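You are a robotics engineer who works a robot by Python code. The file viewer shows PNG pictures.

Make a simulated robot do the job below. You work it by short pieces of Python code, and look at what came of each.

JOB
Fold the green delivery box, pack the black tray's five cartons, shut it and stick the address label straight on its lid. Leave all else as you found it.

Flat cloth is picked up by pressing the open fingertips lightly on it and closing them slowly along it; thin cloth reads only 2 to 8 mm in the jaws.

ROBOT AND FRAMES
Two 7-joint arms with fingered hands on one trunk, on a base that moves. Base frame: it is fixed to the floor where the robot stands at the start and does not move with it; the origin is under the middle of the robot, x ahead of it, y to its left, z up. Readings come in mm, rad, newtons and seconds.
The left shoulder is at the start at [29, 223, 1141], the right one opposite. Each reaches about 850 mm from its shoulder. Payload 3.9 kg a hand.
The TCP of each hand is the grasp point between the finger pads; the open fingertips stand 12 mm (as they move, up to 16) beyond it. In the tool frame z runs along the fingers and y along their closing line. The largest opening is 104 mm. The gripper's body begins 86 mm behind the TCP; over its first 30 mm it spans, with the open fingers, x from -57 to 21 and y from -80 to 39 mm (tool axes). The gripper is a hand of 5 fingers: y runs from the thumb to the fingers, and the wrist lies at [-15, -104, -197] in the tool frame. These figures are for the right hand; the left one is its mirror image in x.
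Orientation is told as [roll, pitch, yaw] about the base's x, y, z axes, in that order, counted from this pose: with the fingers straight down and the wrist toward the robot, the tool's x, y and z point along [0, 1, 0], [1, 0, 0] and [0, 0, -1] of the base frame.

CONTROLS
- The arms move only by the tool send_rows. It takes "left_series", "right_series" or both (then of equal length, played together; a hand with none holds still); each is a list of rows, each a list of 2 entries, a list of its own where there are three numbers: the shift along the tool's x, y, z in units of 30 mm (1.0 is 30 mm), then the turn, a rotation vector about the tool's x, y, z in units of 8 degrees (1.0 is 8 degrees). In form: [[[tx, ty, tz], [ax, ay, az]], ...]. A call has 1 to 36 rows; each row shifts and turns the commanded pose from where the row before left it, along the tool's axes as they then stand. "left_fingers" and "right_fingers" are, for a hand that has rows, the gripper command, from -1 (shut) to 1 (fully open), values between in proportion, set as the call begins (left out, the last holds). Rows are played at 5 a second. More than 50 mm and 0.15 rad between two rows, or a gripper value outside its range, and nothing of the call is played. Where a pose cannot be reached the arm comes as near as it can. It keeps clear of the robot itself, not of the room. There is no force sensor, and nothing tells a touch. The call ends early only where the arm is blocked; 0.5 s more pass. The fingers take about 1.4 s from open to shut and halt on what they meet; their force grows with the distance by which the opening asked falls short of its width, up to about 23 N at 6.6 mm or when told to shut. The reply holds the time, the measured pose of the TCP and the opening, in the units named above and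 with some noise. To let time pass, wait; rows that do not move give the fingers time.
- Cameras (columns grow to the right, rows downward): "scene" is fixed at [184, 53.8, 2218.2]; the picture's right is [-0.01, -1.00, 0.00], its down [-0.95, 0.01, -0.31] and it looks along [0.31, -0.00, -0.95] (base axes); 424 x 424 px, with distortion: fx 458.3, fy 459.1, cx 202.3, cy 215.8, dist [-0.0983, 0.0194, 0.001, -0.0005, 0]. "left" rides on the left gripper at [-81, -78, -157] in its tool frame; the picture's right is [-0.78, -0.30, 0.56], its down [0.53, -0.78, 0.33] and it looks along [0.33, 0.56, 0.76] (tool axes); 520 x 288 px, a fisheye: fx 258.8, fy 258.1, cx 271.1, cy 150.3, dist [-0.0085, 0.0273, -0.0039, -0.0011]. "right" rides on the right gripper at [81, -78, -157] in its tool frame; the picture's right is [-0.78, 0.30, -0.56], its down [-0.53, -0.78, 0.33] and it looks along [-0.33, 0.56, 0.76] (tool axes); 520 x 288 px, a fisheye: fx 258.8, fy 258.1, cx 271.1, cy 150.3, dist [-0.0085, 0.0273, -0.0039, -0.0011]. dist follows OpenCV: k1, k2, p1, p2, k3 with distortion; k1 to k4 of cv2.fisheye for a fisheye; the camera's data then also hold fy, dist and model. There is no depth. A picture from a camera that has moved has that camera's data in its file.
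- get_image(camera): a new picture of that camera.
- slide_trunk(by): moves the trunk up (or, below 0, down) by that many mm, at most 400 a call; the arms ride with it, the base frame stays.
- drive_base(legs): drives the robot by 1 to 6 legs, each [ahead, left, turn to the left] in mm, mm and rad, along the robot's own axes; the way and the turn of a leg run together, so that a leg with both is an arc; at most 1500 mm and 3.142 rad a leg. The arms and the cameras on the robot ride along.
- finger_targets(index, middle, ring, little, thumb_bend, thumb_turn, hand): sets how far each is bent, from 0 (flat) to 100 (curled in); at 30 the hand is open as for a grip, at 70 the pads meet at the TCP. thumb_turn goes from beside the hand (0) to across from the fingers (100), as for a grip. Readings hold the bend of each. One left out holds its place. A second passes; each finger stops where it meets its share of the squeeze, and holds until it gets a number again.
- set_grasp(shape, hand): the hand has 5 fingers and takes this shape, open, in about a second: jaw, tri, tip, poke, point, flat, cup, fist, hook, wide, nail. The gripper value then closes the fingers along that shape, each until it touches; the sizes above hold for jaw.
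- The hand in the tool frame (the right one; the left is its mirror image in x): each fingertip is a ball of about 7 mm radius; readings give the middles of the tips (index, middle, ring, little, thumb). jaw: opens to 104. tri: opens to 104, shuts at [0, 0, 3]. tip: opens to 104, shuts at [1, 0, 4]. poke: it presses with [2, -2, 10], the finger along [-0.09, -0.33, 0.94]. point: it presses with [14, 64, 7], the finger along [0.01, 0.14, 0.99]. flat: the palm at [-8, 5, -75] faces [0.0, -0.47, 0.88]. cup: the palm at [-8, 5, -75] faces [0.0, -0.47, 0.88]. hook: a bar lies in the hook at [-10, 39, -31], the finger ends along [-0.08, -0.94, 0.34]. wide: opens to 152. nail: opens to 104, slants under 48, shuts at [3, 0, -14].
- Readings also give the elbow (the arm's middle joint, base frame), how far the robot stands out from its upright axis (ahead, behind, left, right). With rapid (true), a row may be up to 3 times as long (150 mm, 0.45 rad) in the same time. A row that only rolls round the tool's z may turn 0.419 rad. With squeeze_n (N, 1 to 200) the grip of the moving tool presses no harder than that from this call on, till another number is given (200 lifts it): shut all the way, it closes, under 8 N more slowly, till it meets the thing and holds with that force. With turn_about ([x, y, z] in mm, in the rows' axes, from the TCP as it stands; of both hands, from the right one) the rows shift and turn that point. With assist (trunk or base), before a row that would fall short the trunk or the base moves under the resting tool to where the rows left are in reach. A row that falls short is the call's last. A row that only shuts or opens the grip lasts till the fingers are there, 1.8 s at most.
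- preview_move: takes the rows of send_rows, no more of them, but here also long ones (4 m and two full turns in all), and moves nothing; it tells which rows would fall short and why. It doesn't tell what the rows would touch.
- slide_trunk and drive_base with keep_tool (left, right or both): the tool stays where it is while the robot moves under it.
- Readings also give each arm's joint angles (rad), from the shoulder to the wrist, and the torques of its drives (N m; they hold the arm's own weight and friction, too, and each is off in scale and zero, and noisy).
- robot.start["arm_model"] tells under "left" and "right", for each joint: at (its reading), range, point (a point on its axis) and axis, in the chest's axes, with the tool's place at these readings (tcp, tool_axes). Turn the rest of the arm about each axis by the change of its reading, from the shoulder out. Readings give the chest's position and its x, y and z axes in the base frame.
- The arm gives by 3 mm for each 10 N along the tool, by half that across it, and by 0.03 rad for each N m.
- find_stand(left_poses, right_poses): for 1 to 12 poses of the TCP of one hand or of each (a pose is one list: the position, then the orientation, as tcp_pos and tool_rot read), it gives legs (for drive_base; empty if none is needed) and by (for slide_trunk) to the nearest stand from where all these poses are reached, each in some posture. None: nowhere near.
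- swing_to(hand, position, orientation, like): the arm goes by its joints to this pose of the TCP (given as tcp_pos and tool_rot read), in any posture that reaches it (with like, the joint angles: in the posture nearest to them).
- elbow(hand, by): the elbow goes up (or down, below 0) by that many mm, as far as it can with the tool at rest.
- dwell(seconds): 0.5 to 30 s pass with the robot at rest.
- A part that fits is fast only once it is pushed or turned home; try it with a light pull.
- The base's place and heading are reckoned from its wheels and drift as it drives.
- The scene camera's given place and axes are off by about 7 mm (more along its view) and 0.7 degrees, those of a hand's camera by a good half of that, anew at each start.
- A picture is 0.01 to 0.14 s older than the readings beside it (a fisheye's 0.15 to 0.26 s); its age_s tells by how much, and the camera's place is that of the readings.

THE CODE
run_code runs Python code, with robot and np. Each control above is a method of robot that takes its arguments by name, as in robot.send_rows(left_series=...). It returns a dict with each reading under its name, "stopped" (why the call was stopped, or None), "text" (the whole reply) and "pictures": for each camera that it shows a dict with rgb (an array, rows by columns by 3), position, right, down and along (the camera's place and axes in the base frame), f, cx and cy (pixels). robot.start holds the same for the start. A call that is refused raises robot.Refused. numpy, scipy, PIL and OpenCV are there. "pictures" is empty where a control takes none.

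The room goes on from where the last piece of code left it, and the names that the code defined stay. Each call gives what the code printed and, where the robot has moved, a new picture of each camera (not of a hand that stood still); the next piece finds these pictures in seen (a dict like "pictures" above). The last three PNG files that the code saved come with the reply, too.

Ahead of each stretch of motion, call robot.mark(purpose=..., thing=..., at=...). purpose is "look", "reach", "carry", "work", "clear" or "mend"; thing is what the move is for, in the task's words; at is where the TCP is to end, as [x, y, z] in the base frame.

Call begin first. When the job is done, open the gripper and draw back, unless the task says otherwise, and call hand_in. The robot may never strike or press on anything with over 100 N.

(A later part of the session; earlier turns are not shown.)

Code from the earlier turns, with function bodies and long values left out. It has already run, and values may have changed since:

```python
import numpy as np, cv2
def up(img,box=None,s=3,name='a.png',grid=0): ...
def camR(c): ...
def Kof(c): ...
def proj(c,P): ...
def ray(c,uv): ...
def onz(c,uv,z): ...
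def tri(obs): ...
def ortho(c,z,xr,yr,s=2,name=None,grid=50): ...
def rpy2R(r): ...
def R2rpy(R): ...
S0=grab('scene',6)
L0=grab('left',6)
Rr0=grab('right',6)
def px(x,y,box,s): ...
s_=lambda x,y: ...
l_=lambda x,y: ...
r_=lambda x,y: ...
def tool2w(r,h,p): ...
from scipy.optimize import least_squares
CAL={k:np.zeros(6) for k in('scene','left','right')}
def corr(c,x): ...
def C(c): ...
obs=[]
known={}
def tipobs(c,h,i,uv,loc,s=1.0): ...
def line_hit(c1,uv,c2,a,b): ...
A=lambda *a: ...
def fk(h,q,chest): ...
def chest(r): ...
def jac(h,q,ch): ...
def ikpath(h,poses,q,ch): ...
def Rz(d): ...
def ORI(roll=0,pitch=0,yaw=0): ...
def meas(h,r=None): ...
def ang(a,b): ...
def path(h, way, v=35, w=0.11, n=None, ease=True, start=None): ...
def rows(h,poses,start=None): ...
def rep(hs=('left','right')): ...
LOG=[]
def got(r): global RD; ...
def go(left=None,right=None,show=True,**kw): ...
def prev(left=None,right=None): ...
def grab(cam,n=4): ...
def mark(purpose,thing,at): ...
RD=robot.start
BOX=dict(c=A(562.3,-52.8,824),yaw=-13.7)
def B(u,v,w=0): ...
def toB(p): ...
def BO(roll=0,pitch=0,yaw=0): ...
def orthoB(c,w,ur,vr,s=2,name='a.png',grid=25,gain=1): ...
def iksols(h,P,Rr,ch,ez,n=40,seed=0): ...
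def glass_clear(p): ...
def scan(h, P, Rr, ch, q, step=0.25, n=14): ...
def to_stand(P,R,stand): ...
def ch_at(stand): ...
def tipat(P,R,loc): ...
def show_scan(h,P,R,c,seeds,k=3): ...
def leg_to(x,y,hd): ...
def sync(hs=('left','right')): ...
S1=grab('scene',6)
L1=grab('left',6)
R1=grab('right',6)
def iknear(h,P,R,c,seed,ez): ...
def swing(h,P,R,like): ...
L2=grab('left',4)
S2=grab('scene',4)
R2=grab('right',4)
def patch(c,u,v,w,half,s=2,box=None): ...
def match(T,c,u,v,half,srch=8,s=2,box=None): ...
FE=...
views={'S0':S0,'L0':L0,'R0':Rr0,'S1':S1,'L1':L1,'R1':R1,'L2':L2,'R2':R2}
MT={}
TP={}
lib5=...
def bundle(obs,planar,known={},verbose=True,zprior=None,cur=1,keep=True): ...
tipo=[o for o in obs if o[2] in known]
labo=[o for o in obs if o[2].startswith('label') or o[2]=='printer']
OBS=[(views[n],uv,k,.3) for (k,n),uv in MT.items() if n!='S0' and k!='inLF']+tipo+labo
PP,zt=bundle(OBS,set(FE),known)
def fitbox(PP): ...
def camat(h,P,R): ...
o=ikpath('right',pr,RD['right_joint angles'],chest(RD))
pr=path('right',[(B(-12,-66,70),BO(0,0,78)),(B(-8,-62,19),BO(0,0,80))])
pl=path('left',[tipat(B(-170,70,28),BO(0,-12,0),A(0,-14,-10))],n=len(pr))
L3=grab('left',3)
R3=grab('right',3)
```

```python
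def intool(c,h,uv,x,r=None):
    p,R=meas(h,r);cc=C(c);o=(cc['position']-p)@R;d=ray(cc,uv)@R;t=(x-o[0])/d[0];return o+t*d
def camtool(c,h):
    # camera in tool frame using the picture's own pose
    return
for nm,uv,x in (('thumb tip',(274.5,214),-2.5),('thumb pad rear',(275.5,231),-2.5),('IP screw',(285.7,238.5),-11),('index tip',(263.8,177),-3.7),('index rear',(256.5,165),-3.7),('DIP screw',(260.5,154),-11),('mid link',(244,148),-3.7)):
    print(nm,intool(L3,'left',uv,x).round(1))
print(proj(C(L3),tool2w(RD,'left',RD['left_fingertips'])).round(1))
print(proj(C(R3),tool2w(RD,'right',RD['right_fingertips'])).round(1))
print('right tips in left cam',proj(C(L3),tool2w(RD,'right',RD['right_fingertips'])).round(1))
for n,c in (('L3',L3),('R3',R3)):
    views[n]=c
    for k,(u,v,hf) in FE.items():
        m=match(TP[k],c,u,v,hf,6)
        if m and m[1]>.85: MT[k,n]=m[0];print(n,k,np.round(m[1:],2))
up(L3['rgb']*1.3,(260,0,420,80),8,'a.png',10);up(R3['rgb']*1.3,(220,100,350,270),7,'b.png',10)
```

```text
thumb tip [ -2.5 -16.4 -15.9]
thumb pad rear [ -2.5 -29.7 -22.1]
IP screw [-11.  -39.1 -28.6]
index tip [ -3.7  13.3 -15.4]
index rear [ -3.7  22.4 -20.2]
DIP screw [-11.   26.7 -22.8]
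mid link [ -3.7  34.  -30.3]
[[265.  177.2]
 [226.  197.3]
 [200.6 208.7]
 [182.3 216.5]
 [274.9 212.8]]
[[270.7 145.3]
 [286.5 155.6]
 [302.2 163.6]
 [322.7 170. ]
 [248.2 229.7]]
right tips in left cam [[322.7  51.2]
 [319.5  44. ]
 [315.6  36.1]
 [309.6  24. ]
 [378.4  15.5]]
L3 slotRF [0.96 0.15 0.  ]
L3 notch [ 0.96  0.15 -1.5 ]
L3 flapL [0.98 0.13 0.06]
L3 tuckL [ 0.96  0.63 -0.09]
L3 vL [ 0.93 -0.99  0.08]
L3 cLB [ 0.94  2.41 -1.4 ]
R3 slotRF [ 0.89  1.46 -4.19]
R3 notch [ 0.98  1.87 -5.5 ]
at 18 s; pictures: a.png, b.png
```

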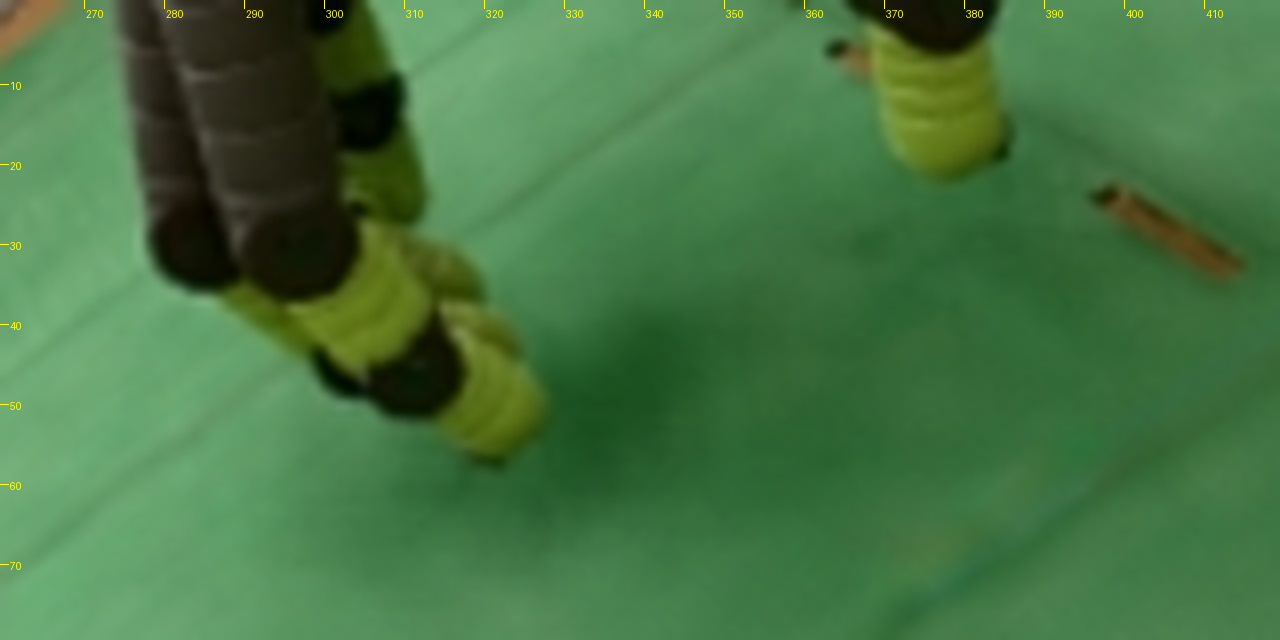

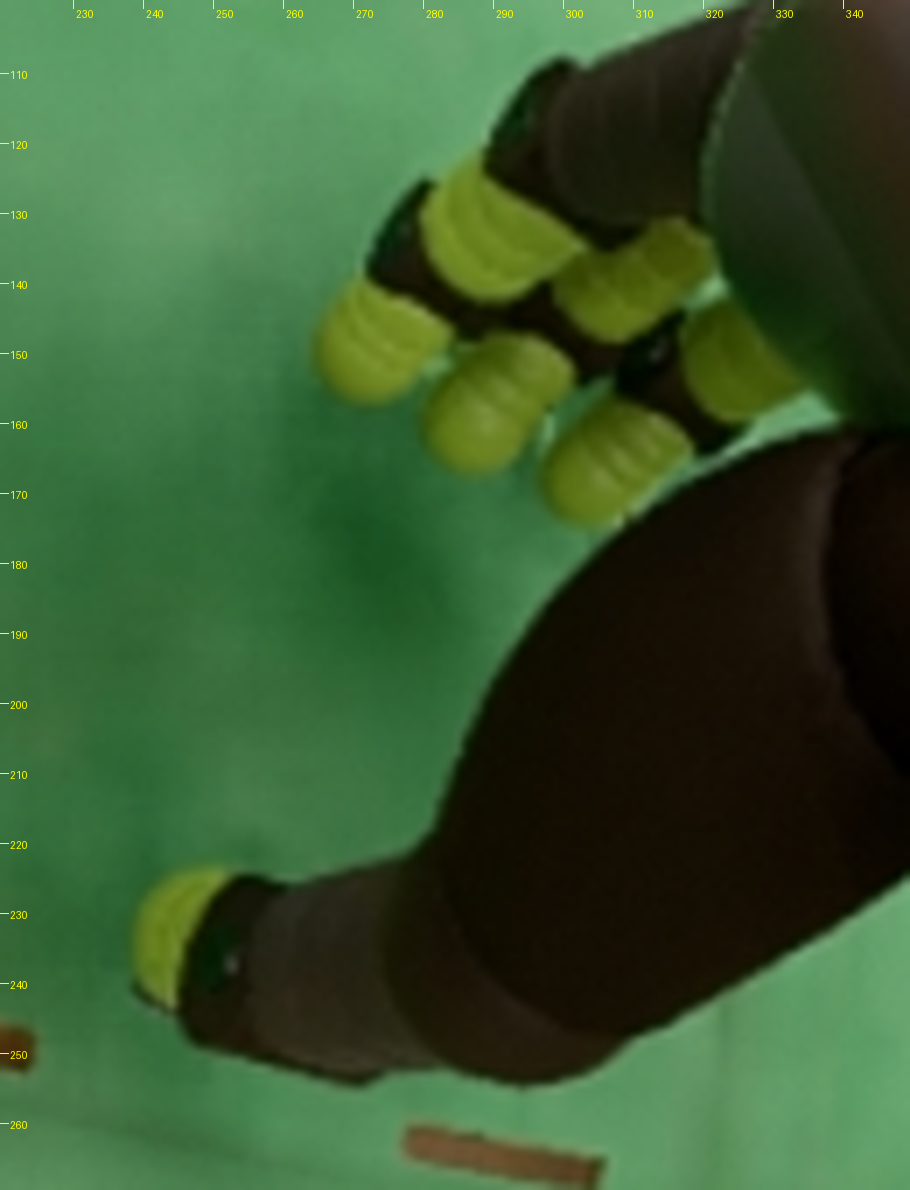

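```python
mark('reach','green delivery box',B(-150,70,0))
got(robot.finger_targets(index=0,middle=0,ring=0,little=0,hand='left'));rep(['left'])
TH=np.array(RD['left_fingertips'][4])
if TH[2]<-10 and abs(TH[1]+15)<5:
    pr=path('right',[(B(-8,-62,8.5),BO(0,0,80))],n=5)
    pl=path('left',[tipat(B(-168,70,13),BO(0,-7,0),TH)],n=5)
    go(left=pl,right=pr)
    print('right tips z',tool2w(RD,'right',RD['right_fingertips'])[:,2].round(1),'left tips',toB(tool2w(RD,'left',RD['left_fingertips'])).round(1))
    L4=grab('left',2);R4=grab('right',2);L4['sess']=R4['sess']=1;RD4=RD
    up(L4['rgb']*1.3,(200,100,400,260),7,'a.png',10);up(R4['rgb']*1.3,(60,0,260,120),7,'b.png',10)
```

```text
t 20.0 stopped None
left tcp [428.1  51.9 845.2] rpy [ -0.1 -12.1 -13.8] err [-0.3 -0.4 -0.2] [-0.1 -0.1 -0.1] w 76.7 elbow [415.0, 361.5, 1115.8]
   q [1.114, 0.262, -1.97, 1.902, 0.136, -1.569, 1.962] tau [13.73, -1.87, 4.8, 2.49, -0.99, -0.19, -0.02] bend [20.0, 53.0, 65.0, 70.0, 50.0, 100.0]
   tips [[-10.6, 76.0, -13.1], [9.5, 35.6, -5.8], [28.0, 23.4, -14.6], [40.2, 18.1, -27.9], [-2.5, -15.3, -14.8]]
t 21.6 stopped None
left tcp [432.9  55.  824.5] rpy [  0.   -6.9 -13.6] err [0.7 1.  0. ] [0.  0.1 0.1] w 95.6 elbow [413.7, 367.6, 1112.7]
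   q [1.098, 0.278, -1.943, 1.841, 0.211, -1.47, 1.918] tau [14.01, -1.22, 5.44, 3.27, -0.83, -0.13, -0.03] bend [2.0, 19.0, 26.0, 35.0, 50.0, 100.0]
   tips [[-12.0, 95.9, -22.4], [11.5, 79.3, -6.5], [29.4, 66.7, -12.2], [46.6, 54.7, -26.8], [-3.1, -14.9, -15.4]]
right tcp [ 539.1 -110.1  835.1] rpy [ 0.2 -0.1 66.3] err [-0.1  0.4  2.3] [ 0.2  0.2 -0. ] w 61.1 elbow [247.9, -277.6, 1167.5]
   q [1.246, 0.524, -1.775, 1.045, 2.194, -0.775, -1.257] tau [15.56, 2.12, 5.37, -0.86, 0.1, 0.39, -0.01] bend [47.0, 47.0, 47.0, 48.0, 46.0, 99.0]
   tips [[6.4, 36.9, 4.4], [-10.9, 37.1, 3.9], [-26.6, 37.0, 0.3], [-42.1, 35.8, -10.7], [-0.1, -38.2, 3.1]]
right tips z [830.8 831.2 834.8 845.7 831.9] left tips [[ -58.    61.7   34. ]
 [ -72.6   85.2   16.2]
 [ -85.8  103.1   20.4]
 [ -99.5  120.3   33.4]
 [-167.2   70.5   13.7]]
at 22 s; pictures: scene, right, left, a.png, b.png
```

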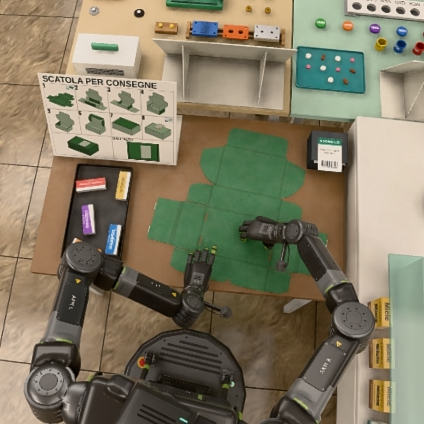

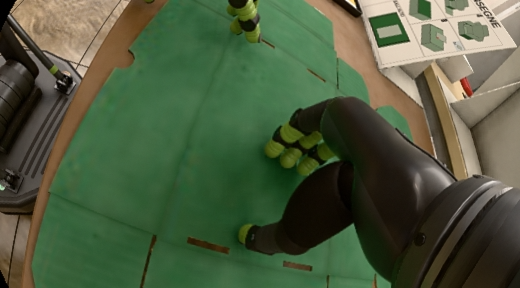

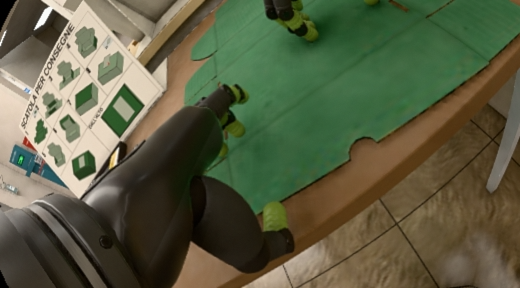

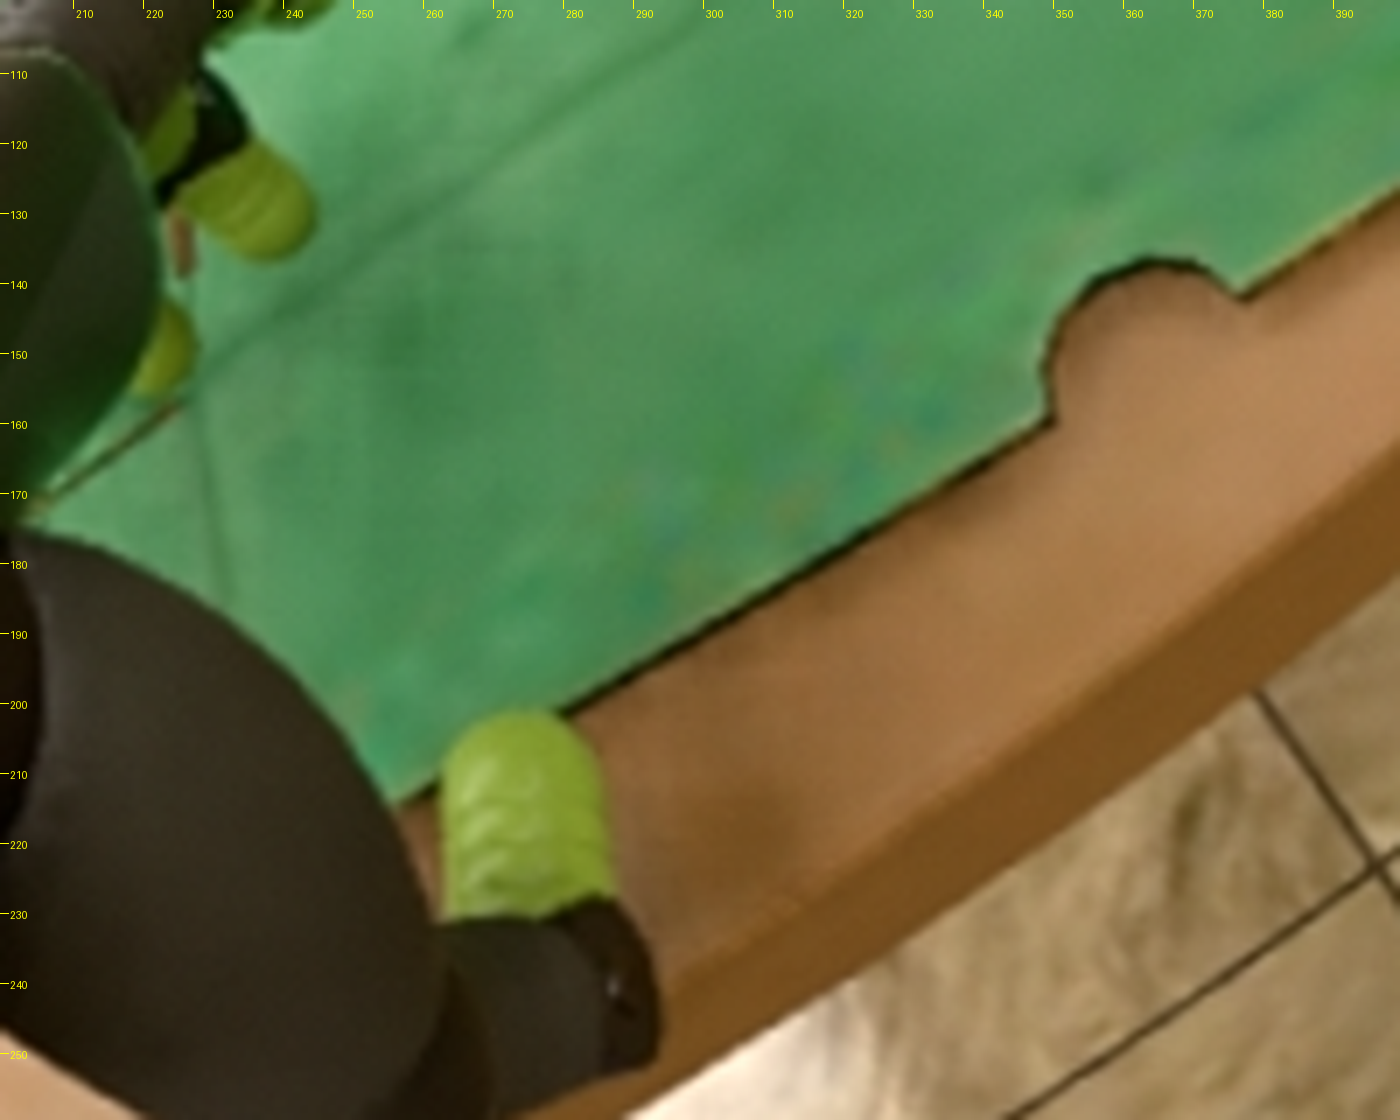

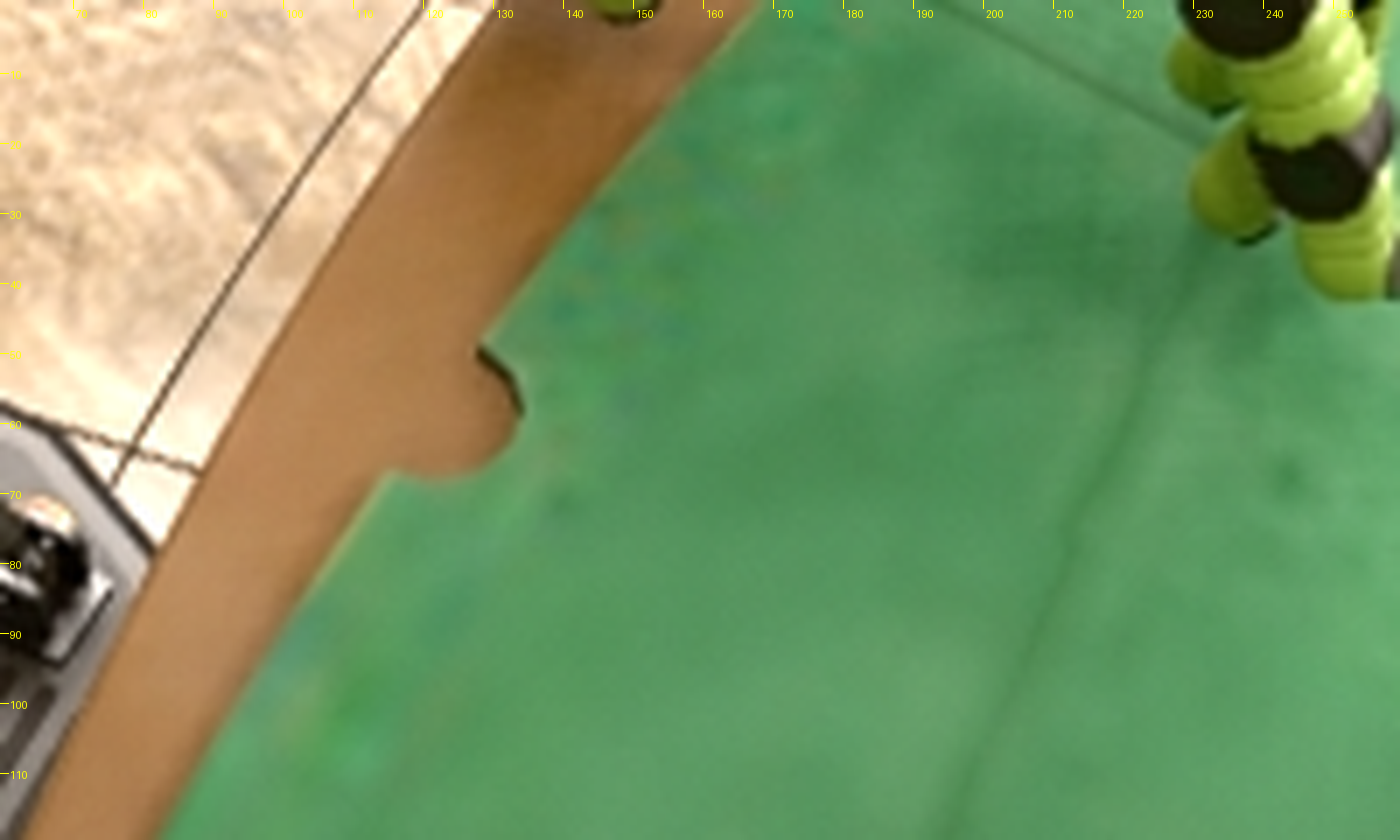

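```python
TH=A(-2.8,-15.1,-15.1);OL=BO(0,-7,0)
def thumb(u,v,w,O=None): return tipat(B(u,v,w),OL if O is None else O,TH)
mark('work','green delivery box',thumb(-146,70,40)[0])
pl=[thumb(-165,70,10),thumb(-163,70,7),thumb(-160,70,6.8),thumb(-157.5,70,6.8),thumb(-155.5,70,6.8),thumb(-153.8,70,6.8)]
pr=path('right',[(B(-8,-62,5.8),BO(0,0,80))],n=2)
go(left=pl,right=pr)
print('left tips',toB(tool2w(RD,'left',RD['left_fingertips'])).round(1))
up(RD['pictures']['left']['rgb']*1.3,(200,100,400,260),7,'a.png',10);up(RD['pictures']['right']['rgb']*1.3,(60,0,260,120),7,'b.png',10)
```

```text
t 23.3 stopped None
left tcp [445.5  50.4 818.7] rpy [  0.   -7.  -13.6] err [-0.4 -0.6  0.7] [-0.  -0.   0.1] w 97.5 elbow [414.2, 363.0, 1114.1]
   q [1.108, 0.271, -1.948, 1.789, 0.222, -1.419, 1.913] tau [13.96, -1.21, 4.6, 3.39, -0.97, -0.3, -0.03] bend [0.0, 3.0, 9.0, 9.0, 50.0, 100.0]
   tips [[-11.9, 96.2, -25.0], [10.8, 102.0, -16.3], [32.1, 88.3, -16.5], [51.9, 71.7, -32.2], [-3.1, -14.9, -15.4]]
right tcp [ 540.9 -108.4  835.9] rpy [ 0.1 -0.3 66.3] err [1.7 2.1 5.8] [ 0.4 -0.  -0. ] w 58.3 elbow [246.3, -278.0, 1166.1]
   q [1.244, 0.525, -1.77, 1.045, 2.194, -0.773, -1.26] tau [13.89, 2.39, 3.62, -0.67, -0.3, 0.36, 0.04] bend [47.0, 48.0, 47.0, 48.0, 48.0, 100.0]
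   tips [[6.4, 36.9, 4.4], [-11.3, 36.2, 3.7], [-26.6, 37.0, 0.3], [-42.1, 35.8, -10.7], [-0.6, -37.4, 2.8]]
left tips [[ -44.8   60.4   31. ]
 [ -38.    83.1   23.1]
 [ -51.6  104.4   21.6]
 [ -70.   124.1   35.2]
 [-153.9   69.     7.9]]
Traceback (most recent call last):
  File "code26", line 8, in <module>
    up(RD['pictures']['left']['rgb']*1.3,(200,100,400,260),7,'a.png',10);up(RD['pictures']['right']['rgb']*1.3,(60,0,260,120),7,'b.png',10)
       ~~~~~~~~~~~~~~^^^^^^^^
KeyError: 'left'
at 23 s; pictures: scene, left
```

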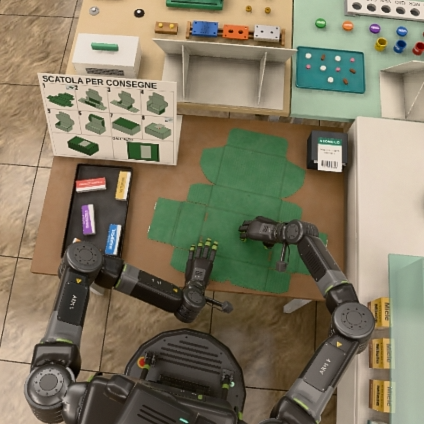

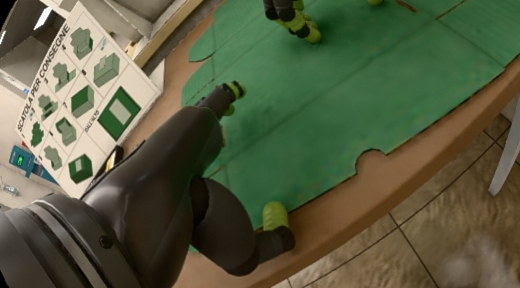

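```python
L5=grab('left',2);R5=grab('right',2);RD5=RD
up(L5['rgb']*1.5,(220,150,380,280),9,'a.png',10);up(R5['rgb']*1.5,(110,0,200,80),12,'b.png',10)
for n,c in (('L4',L4),('R4',R4),('L5',L5),('R5',R5)):
    for k in ('notch','slotRF','slotLB','slotLF','earRF'):
        u,v,hf=FE[k];m=match(TP[k],c,u,v,hf,9)
        if m and m[1]>.8: print(n,k,np.round(m[1:],2))
print(proj(C(R5),tool2w(RD,'left',RD['left_fingertips'])).round(1))
orthoB(L5,0,(-185,-100),(-30,130),8,'c.png',10,1.4)
```

```text
L4 notch [ 0.95  1.75 -1.42]
R4 notch [ 0.98  2.11 -2.29]
R4 slotRF [ 0.88  1.71 -2.03]
R4 slotLB [ 0.96  2.52 -3.21]
L5 notch [ 0.95 -1.16 -1.35]
R5 notch [ 0.97  1.05 -3.12]
R5 slotRF [ 0.89  0.86 -2.89]
R5 slotLB [ 0.96  1.27 -4.5 ]
[[266.9  46.6]
 [271.7  41.6]
 [263.4  24.8]
 [259.2  -0.9]
 [160.4   3.9]]
at 23 s; pictures: a.png, b.png, c.png
```

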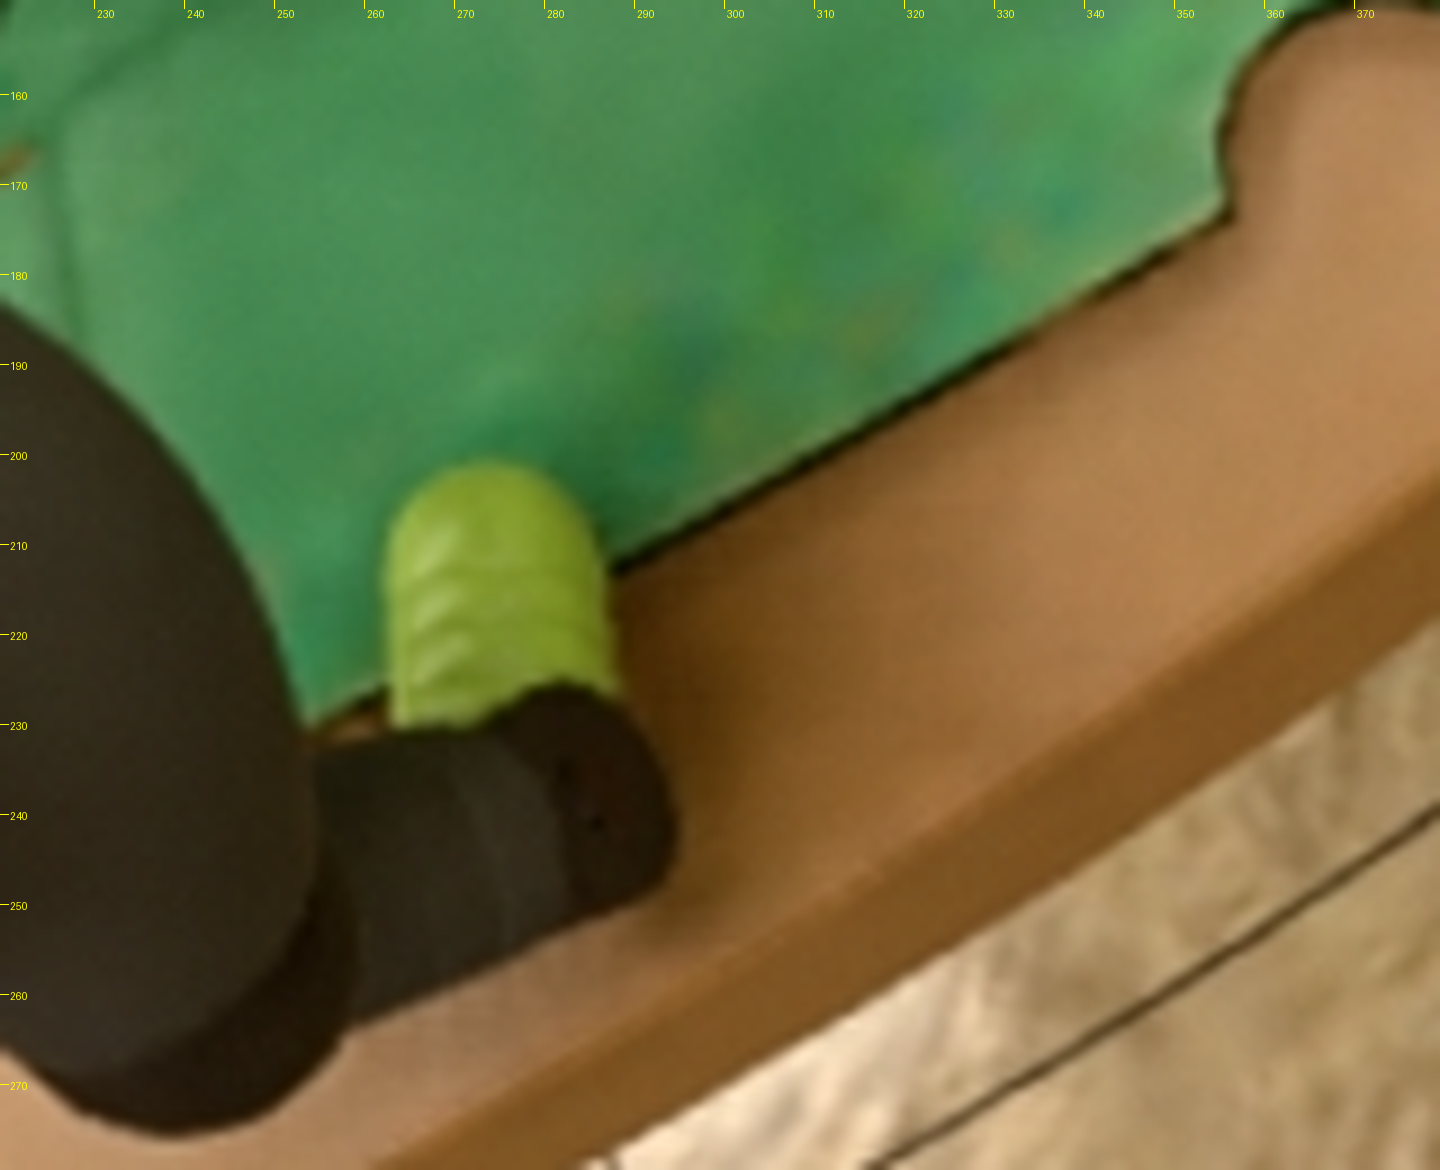

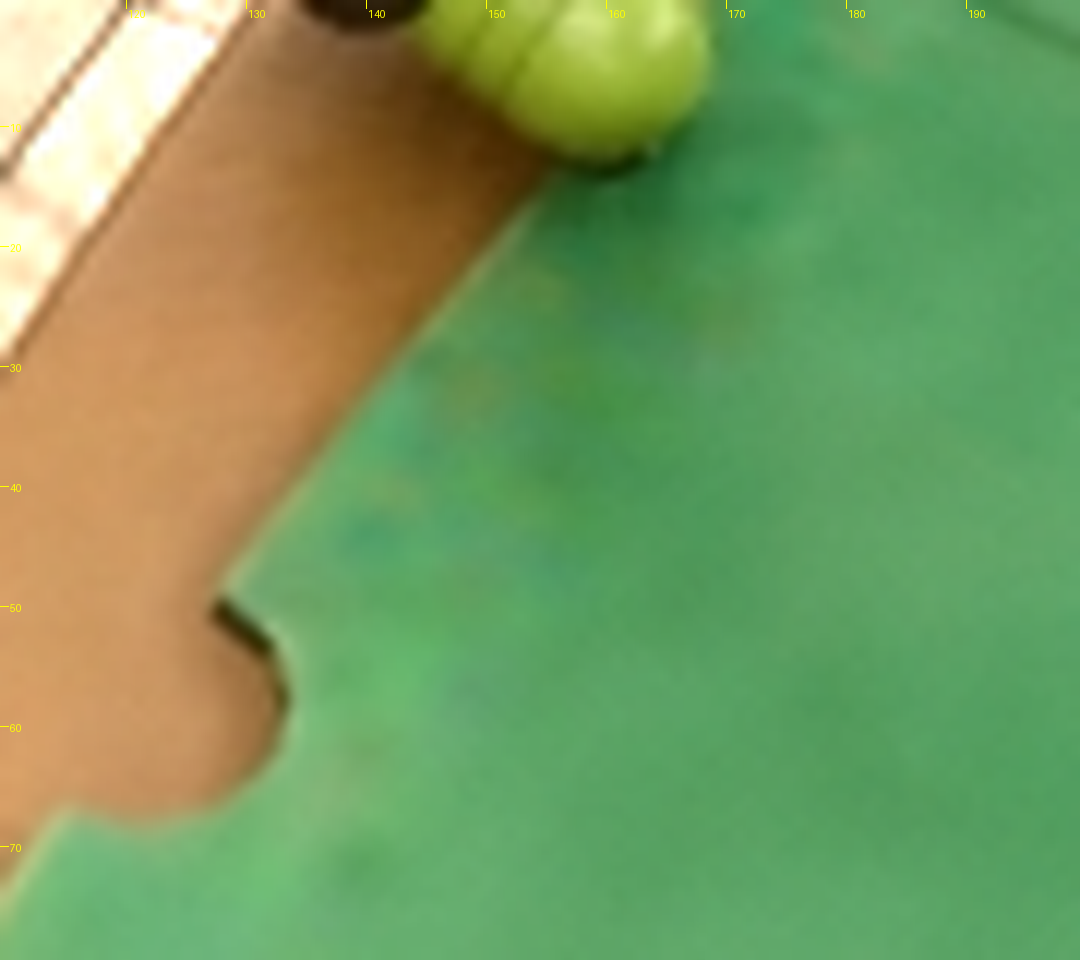

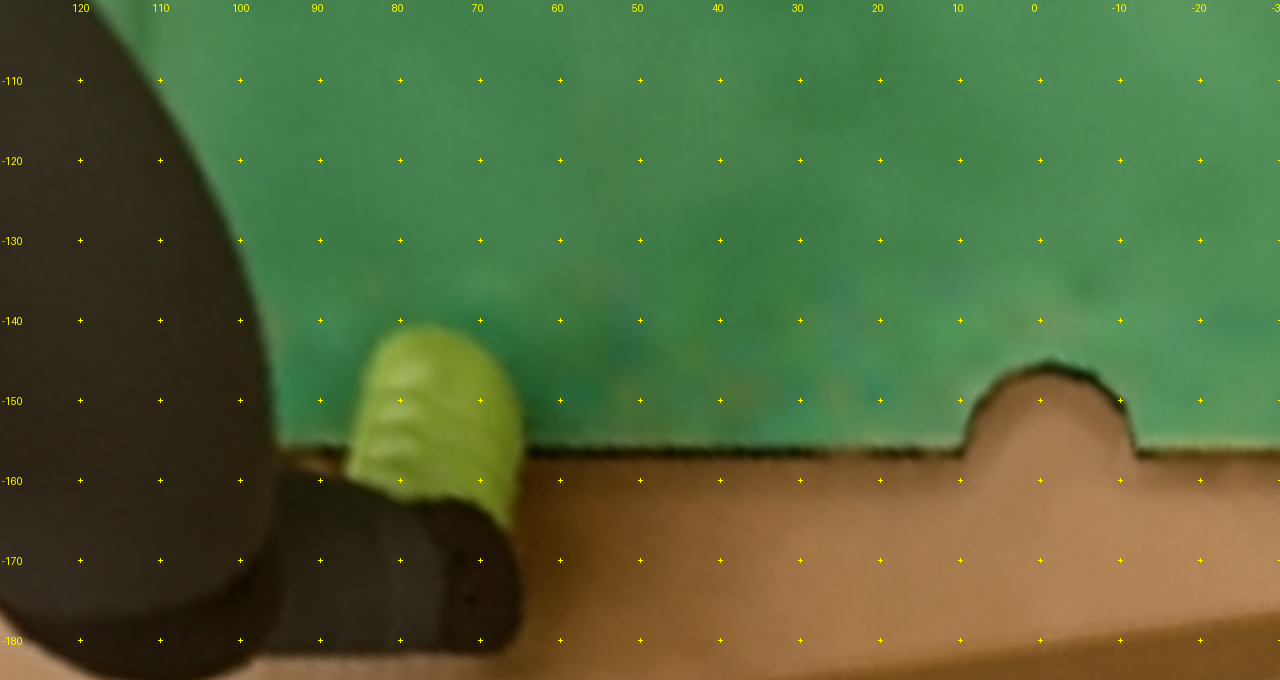

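```python
mark('mend','green delivery box',thumb(-154,70,4.3)[0])
OL=BO(0,-5.5,0)
pl=[thumb(-159,70,7.2),thumb(-164,70,6),thumb(-164,70,4.2),thumb(-161.5,70,4.2),thumb(-159,70,4.2),thumb(-156.5,70,4.2),thumb(-154.5,70,4.2)]
go(left=pl)
print('left tips',toB(tool2w(RD,'left',RD['left_fingertips'])).round(1))
L5=grab('left',2);R5=grab('right',2);RD5=RD
up(L5['rgb']*1.5,(220,150,380,280),9,'a.png',10);up(R5['rgb']*1.5,(110,0,200,80),12,'b.png',10)
for n,c in (('L5',L5),('R5',R5)):
    for k in ('notch','slotRF','slotLB','slotLF','earRF'):
        u,v,hf=FE[k];m=match(TP[k],c,u,v,hf,9)
        if m and m[1]>.8: print(n,k,np.round(m[1:],2))
```

```text
t 25.3 stopped None
left tcp [443.1  51.6 815.8] rpy [  0.3  -5.2 -13.8] err [-1.7  0.4  0.9] [ 0.4  0.2 -0.1] w 98.5 elbow [412.6, 365.0, 1114.1]
   q [1.103, 0.274, -1.934, 1.782, 0.25, -1.408, 1.89] tau [15.78, -1.05, 6.62, 1.93, -1.34, -0.22, 0.05] bend [0.0, 0.0, 0.0, 0.0, 50.0, 100.0]
   tips [[-11.9, 96.2, -25.0], [11.2, 105.4, -18.3], [33.2, 96.3, -24.1], [52.8, 75.9, -36.3], [-1.9, -16.5, -13.9]]
left tips [[ -46.3   60.5   25.1]
 [ -36.5   83.7   19.4]
 [ -46.1  105.6   24.4]
 [ -67.5  125.2   34.9]
 [-157.5   70.8    3.8]]
L5 notch [0.94 2.02 0.16]
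R5 notch [ 0.97  2.88 -0.89]
R5 slotRF [ 0.89  1.26 -1.14]
R5 slotLB [ 0.96  3.4  -3.92]
at 25 s; pictures: scene, right, a.png, b.png
```

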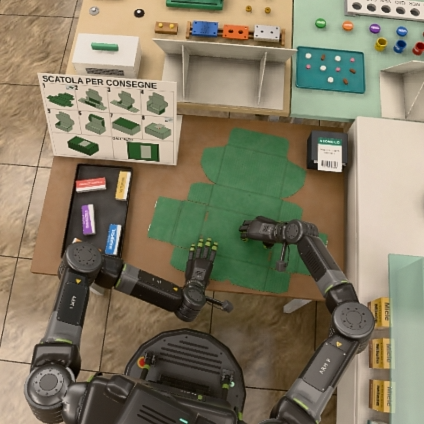

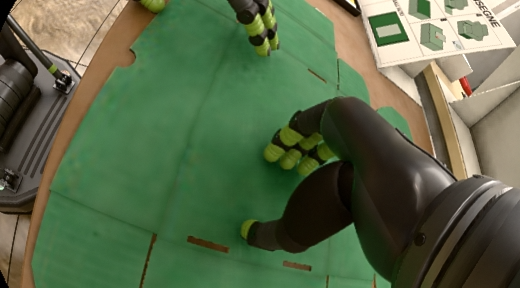

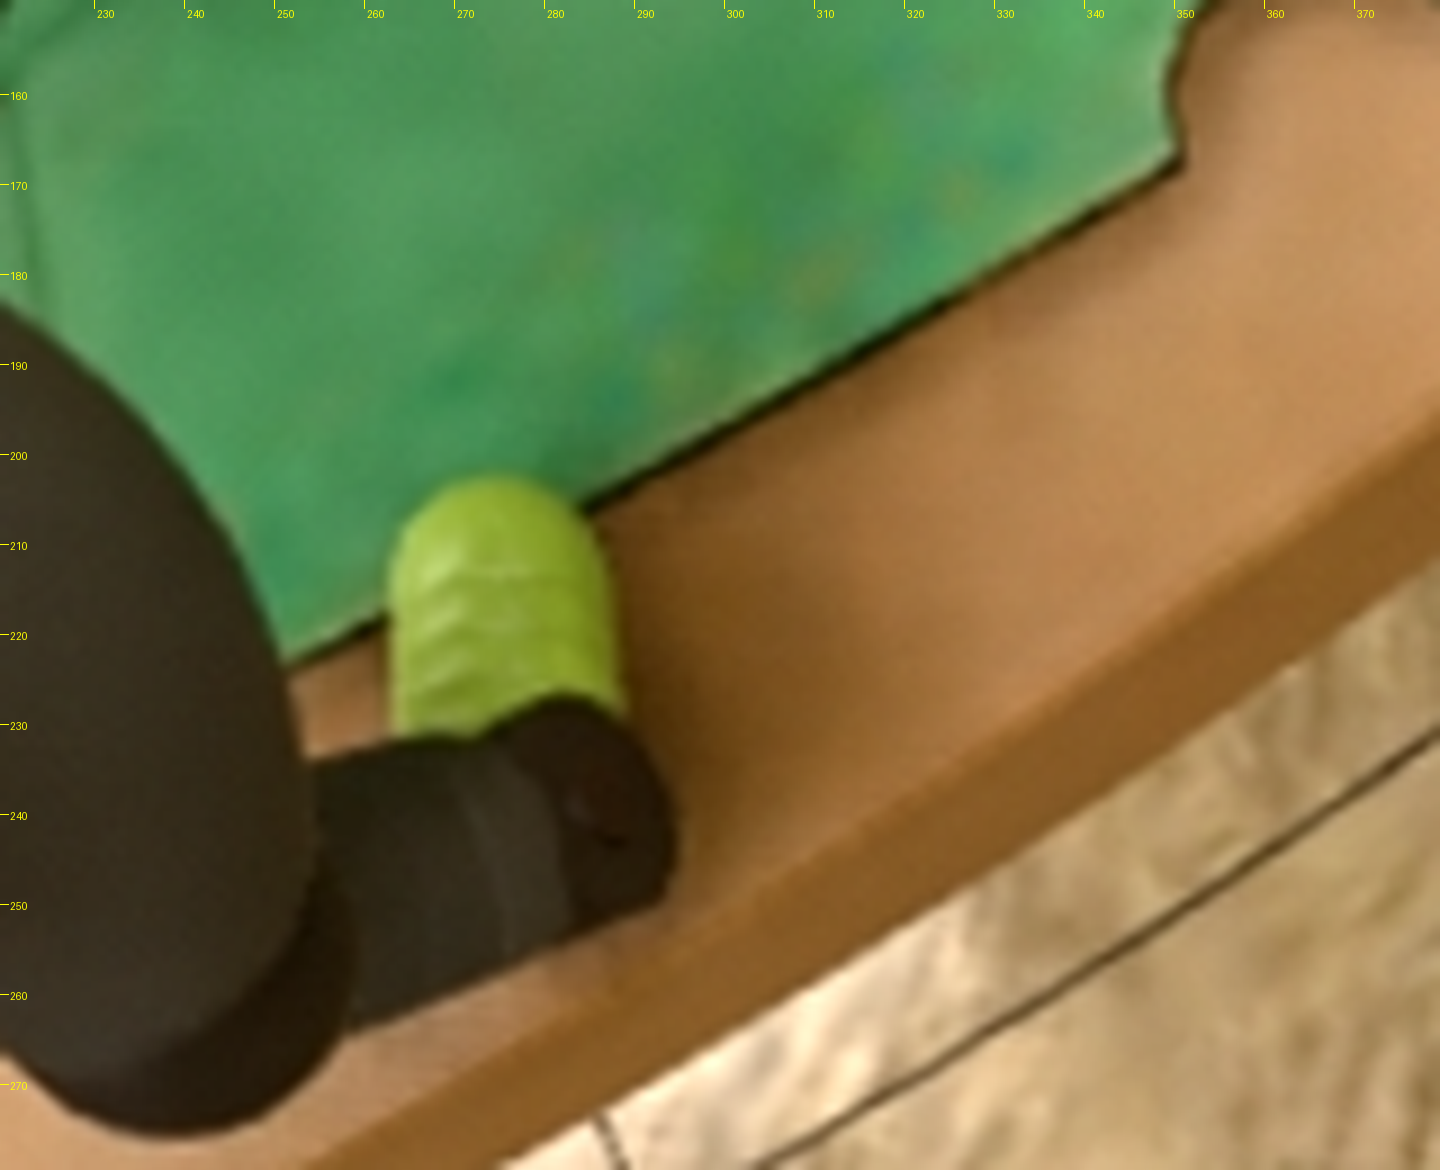

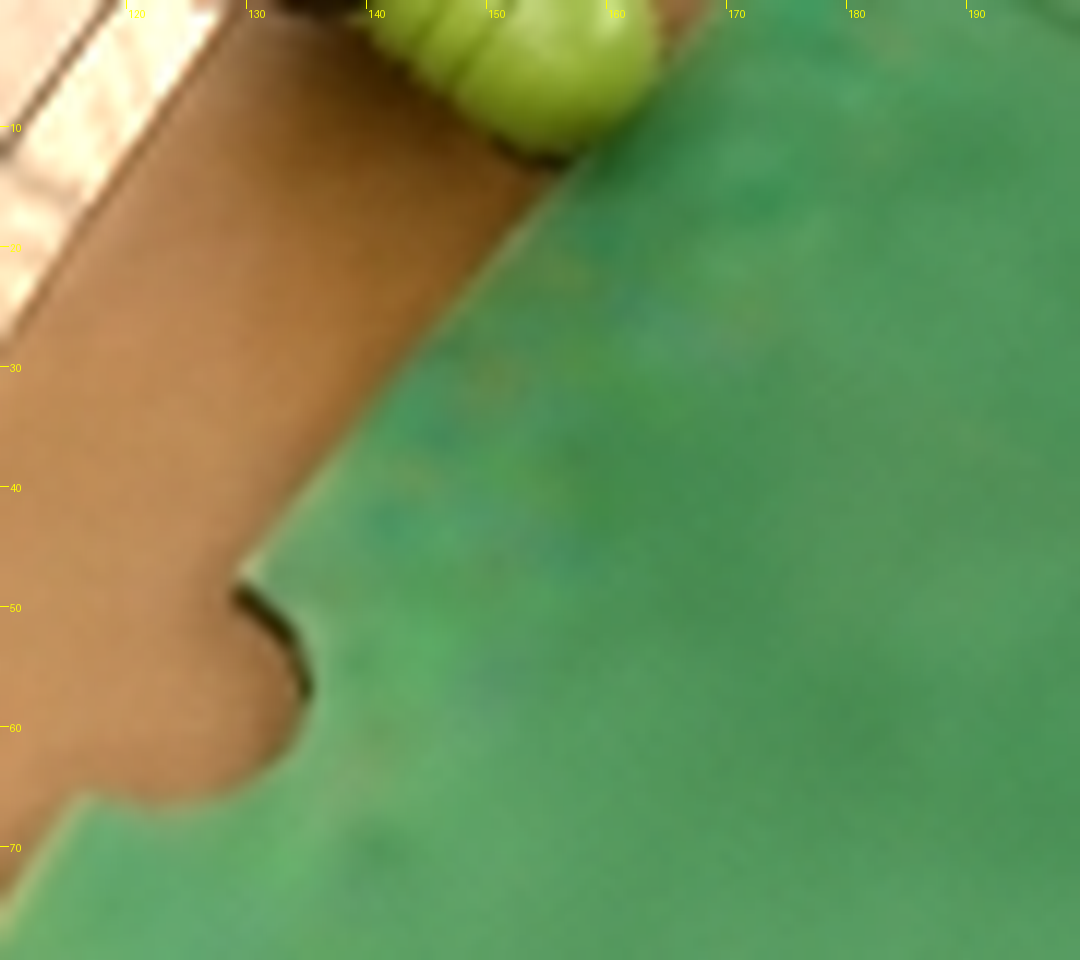

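```python
def force(h,r,r0):
    J=jac(h,r[h+'_joint angles'],chest(r));d=np.array(r[h+'_joint torques'])-np.array(r0[h+'_joint torques'])
    w=np.array([.3,.3,.3,.5,1,2,2]);F=np.linalg.lstsq(J[:3].T*w[:,None],d*w,rcond=None)[0]
    return (F@Rz(BOX['yaw'])).round(1)
print('F left (pushes with)',force('left',RD,RD4),'before',force('left',LOG[-2],RD4))
mark('work','green delivery box',thumb(-144,70,44)[0])
pl=[thumb(-77-77.5*np.cos(np.radians(a))+0.5*min(a/8,1),70,4.2+77.5*np.sin(np.radians(a))) for a in (1.5,3,5,8,12,16,20,25,30)]
go(left=pl)
print('left tips',toB(tool2w(RD,'left',RD['left_fingertips'])).round(1),force('left',RD,RD4))
L6=grab('left',2);R6=grab('right',2)
up(L6['rgb']*1.5,(180,100,440,280),5,'a.png',10);up(R6['rgb']*1.5,(60,0,300,140),6,'b.png',10)
```

```text
F left (pushes with) [ 3.9 -0.8 -0.6] before [-0.4  0.8  0.7]
t 27.5 stopped None
left tcp [454.3  49.5 854.9] rpy [  0.1  -5.3 -13.6] err [-1.1  0.9  1.2] [0.2 0.2 0.1] w 97.8 elbow [423.6, 369.7, 1136.2]
   q [1.175, 0.293, -1.885, 1.847, 0.328, -1.445, 1.847] tau [15.41, -1.25, 6.26, 2.54, -0.86, -0.12, -0.04] bend [0.0, 0.0, 0.0, 0.0, 50.0, 100.0]
   tips [[-11.9, 96.2, -25.0], [11.2, 105.4, -18.3], [33.2, 96.3, -24.1], [52.8, 75.9, -36.3], [-2.3, -15.8, -15.8]]
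left tips [[ -34.9   61.6   64.3]
 [ -25.2   84.8   58.5]
 [ -34.8  106.7   63.5]
 [ -56.3  126.2   73.8]
 [-145.6   71.    44.9]] [ 1.7 -0.4 -0.1]
at 28 s; pictures: scene, left, a.png, b.png
```

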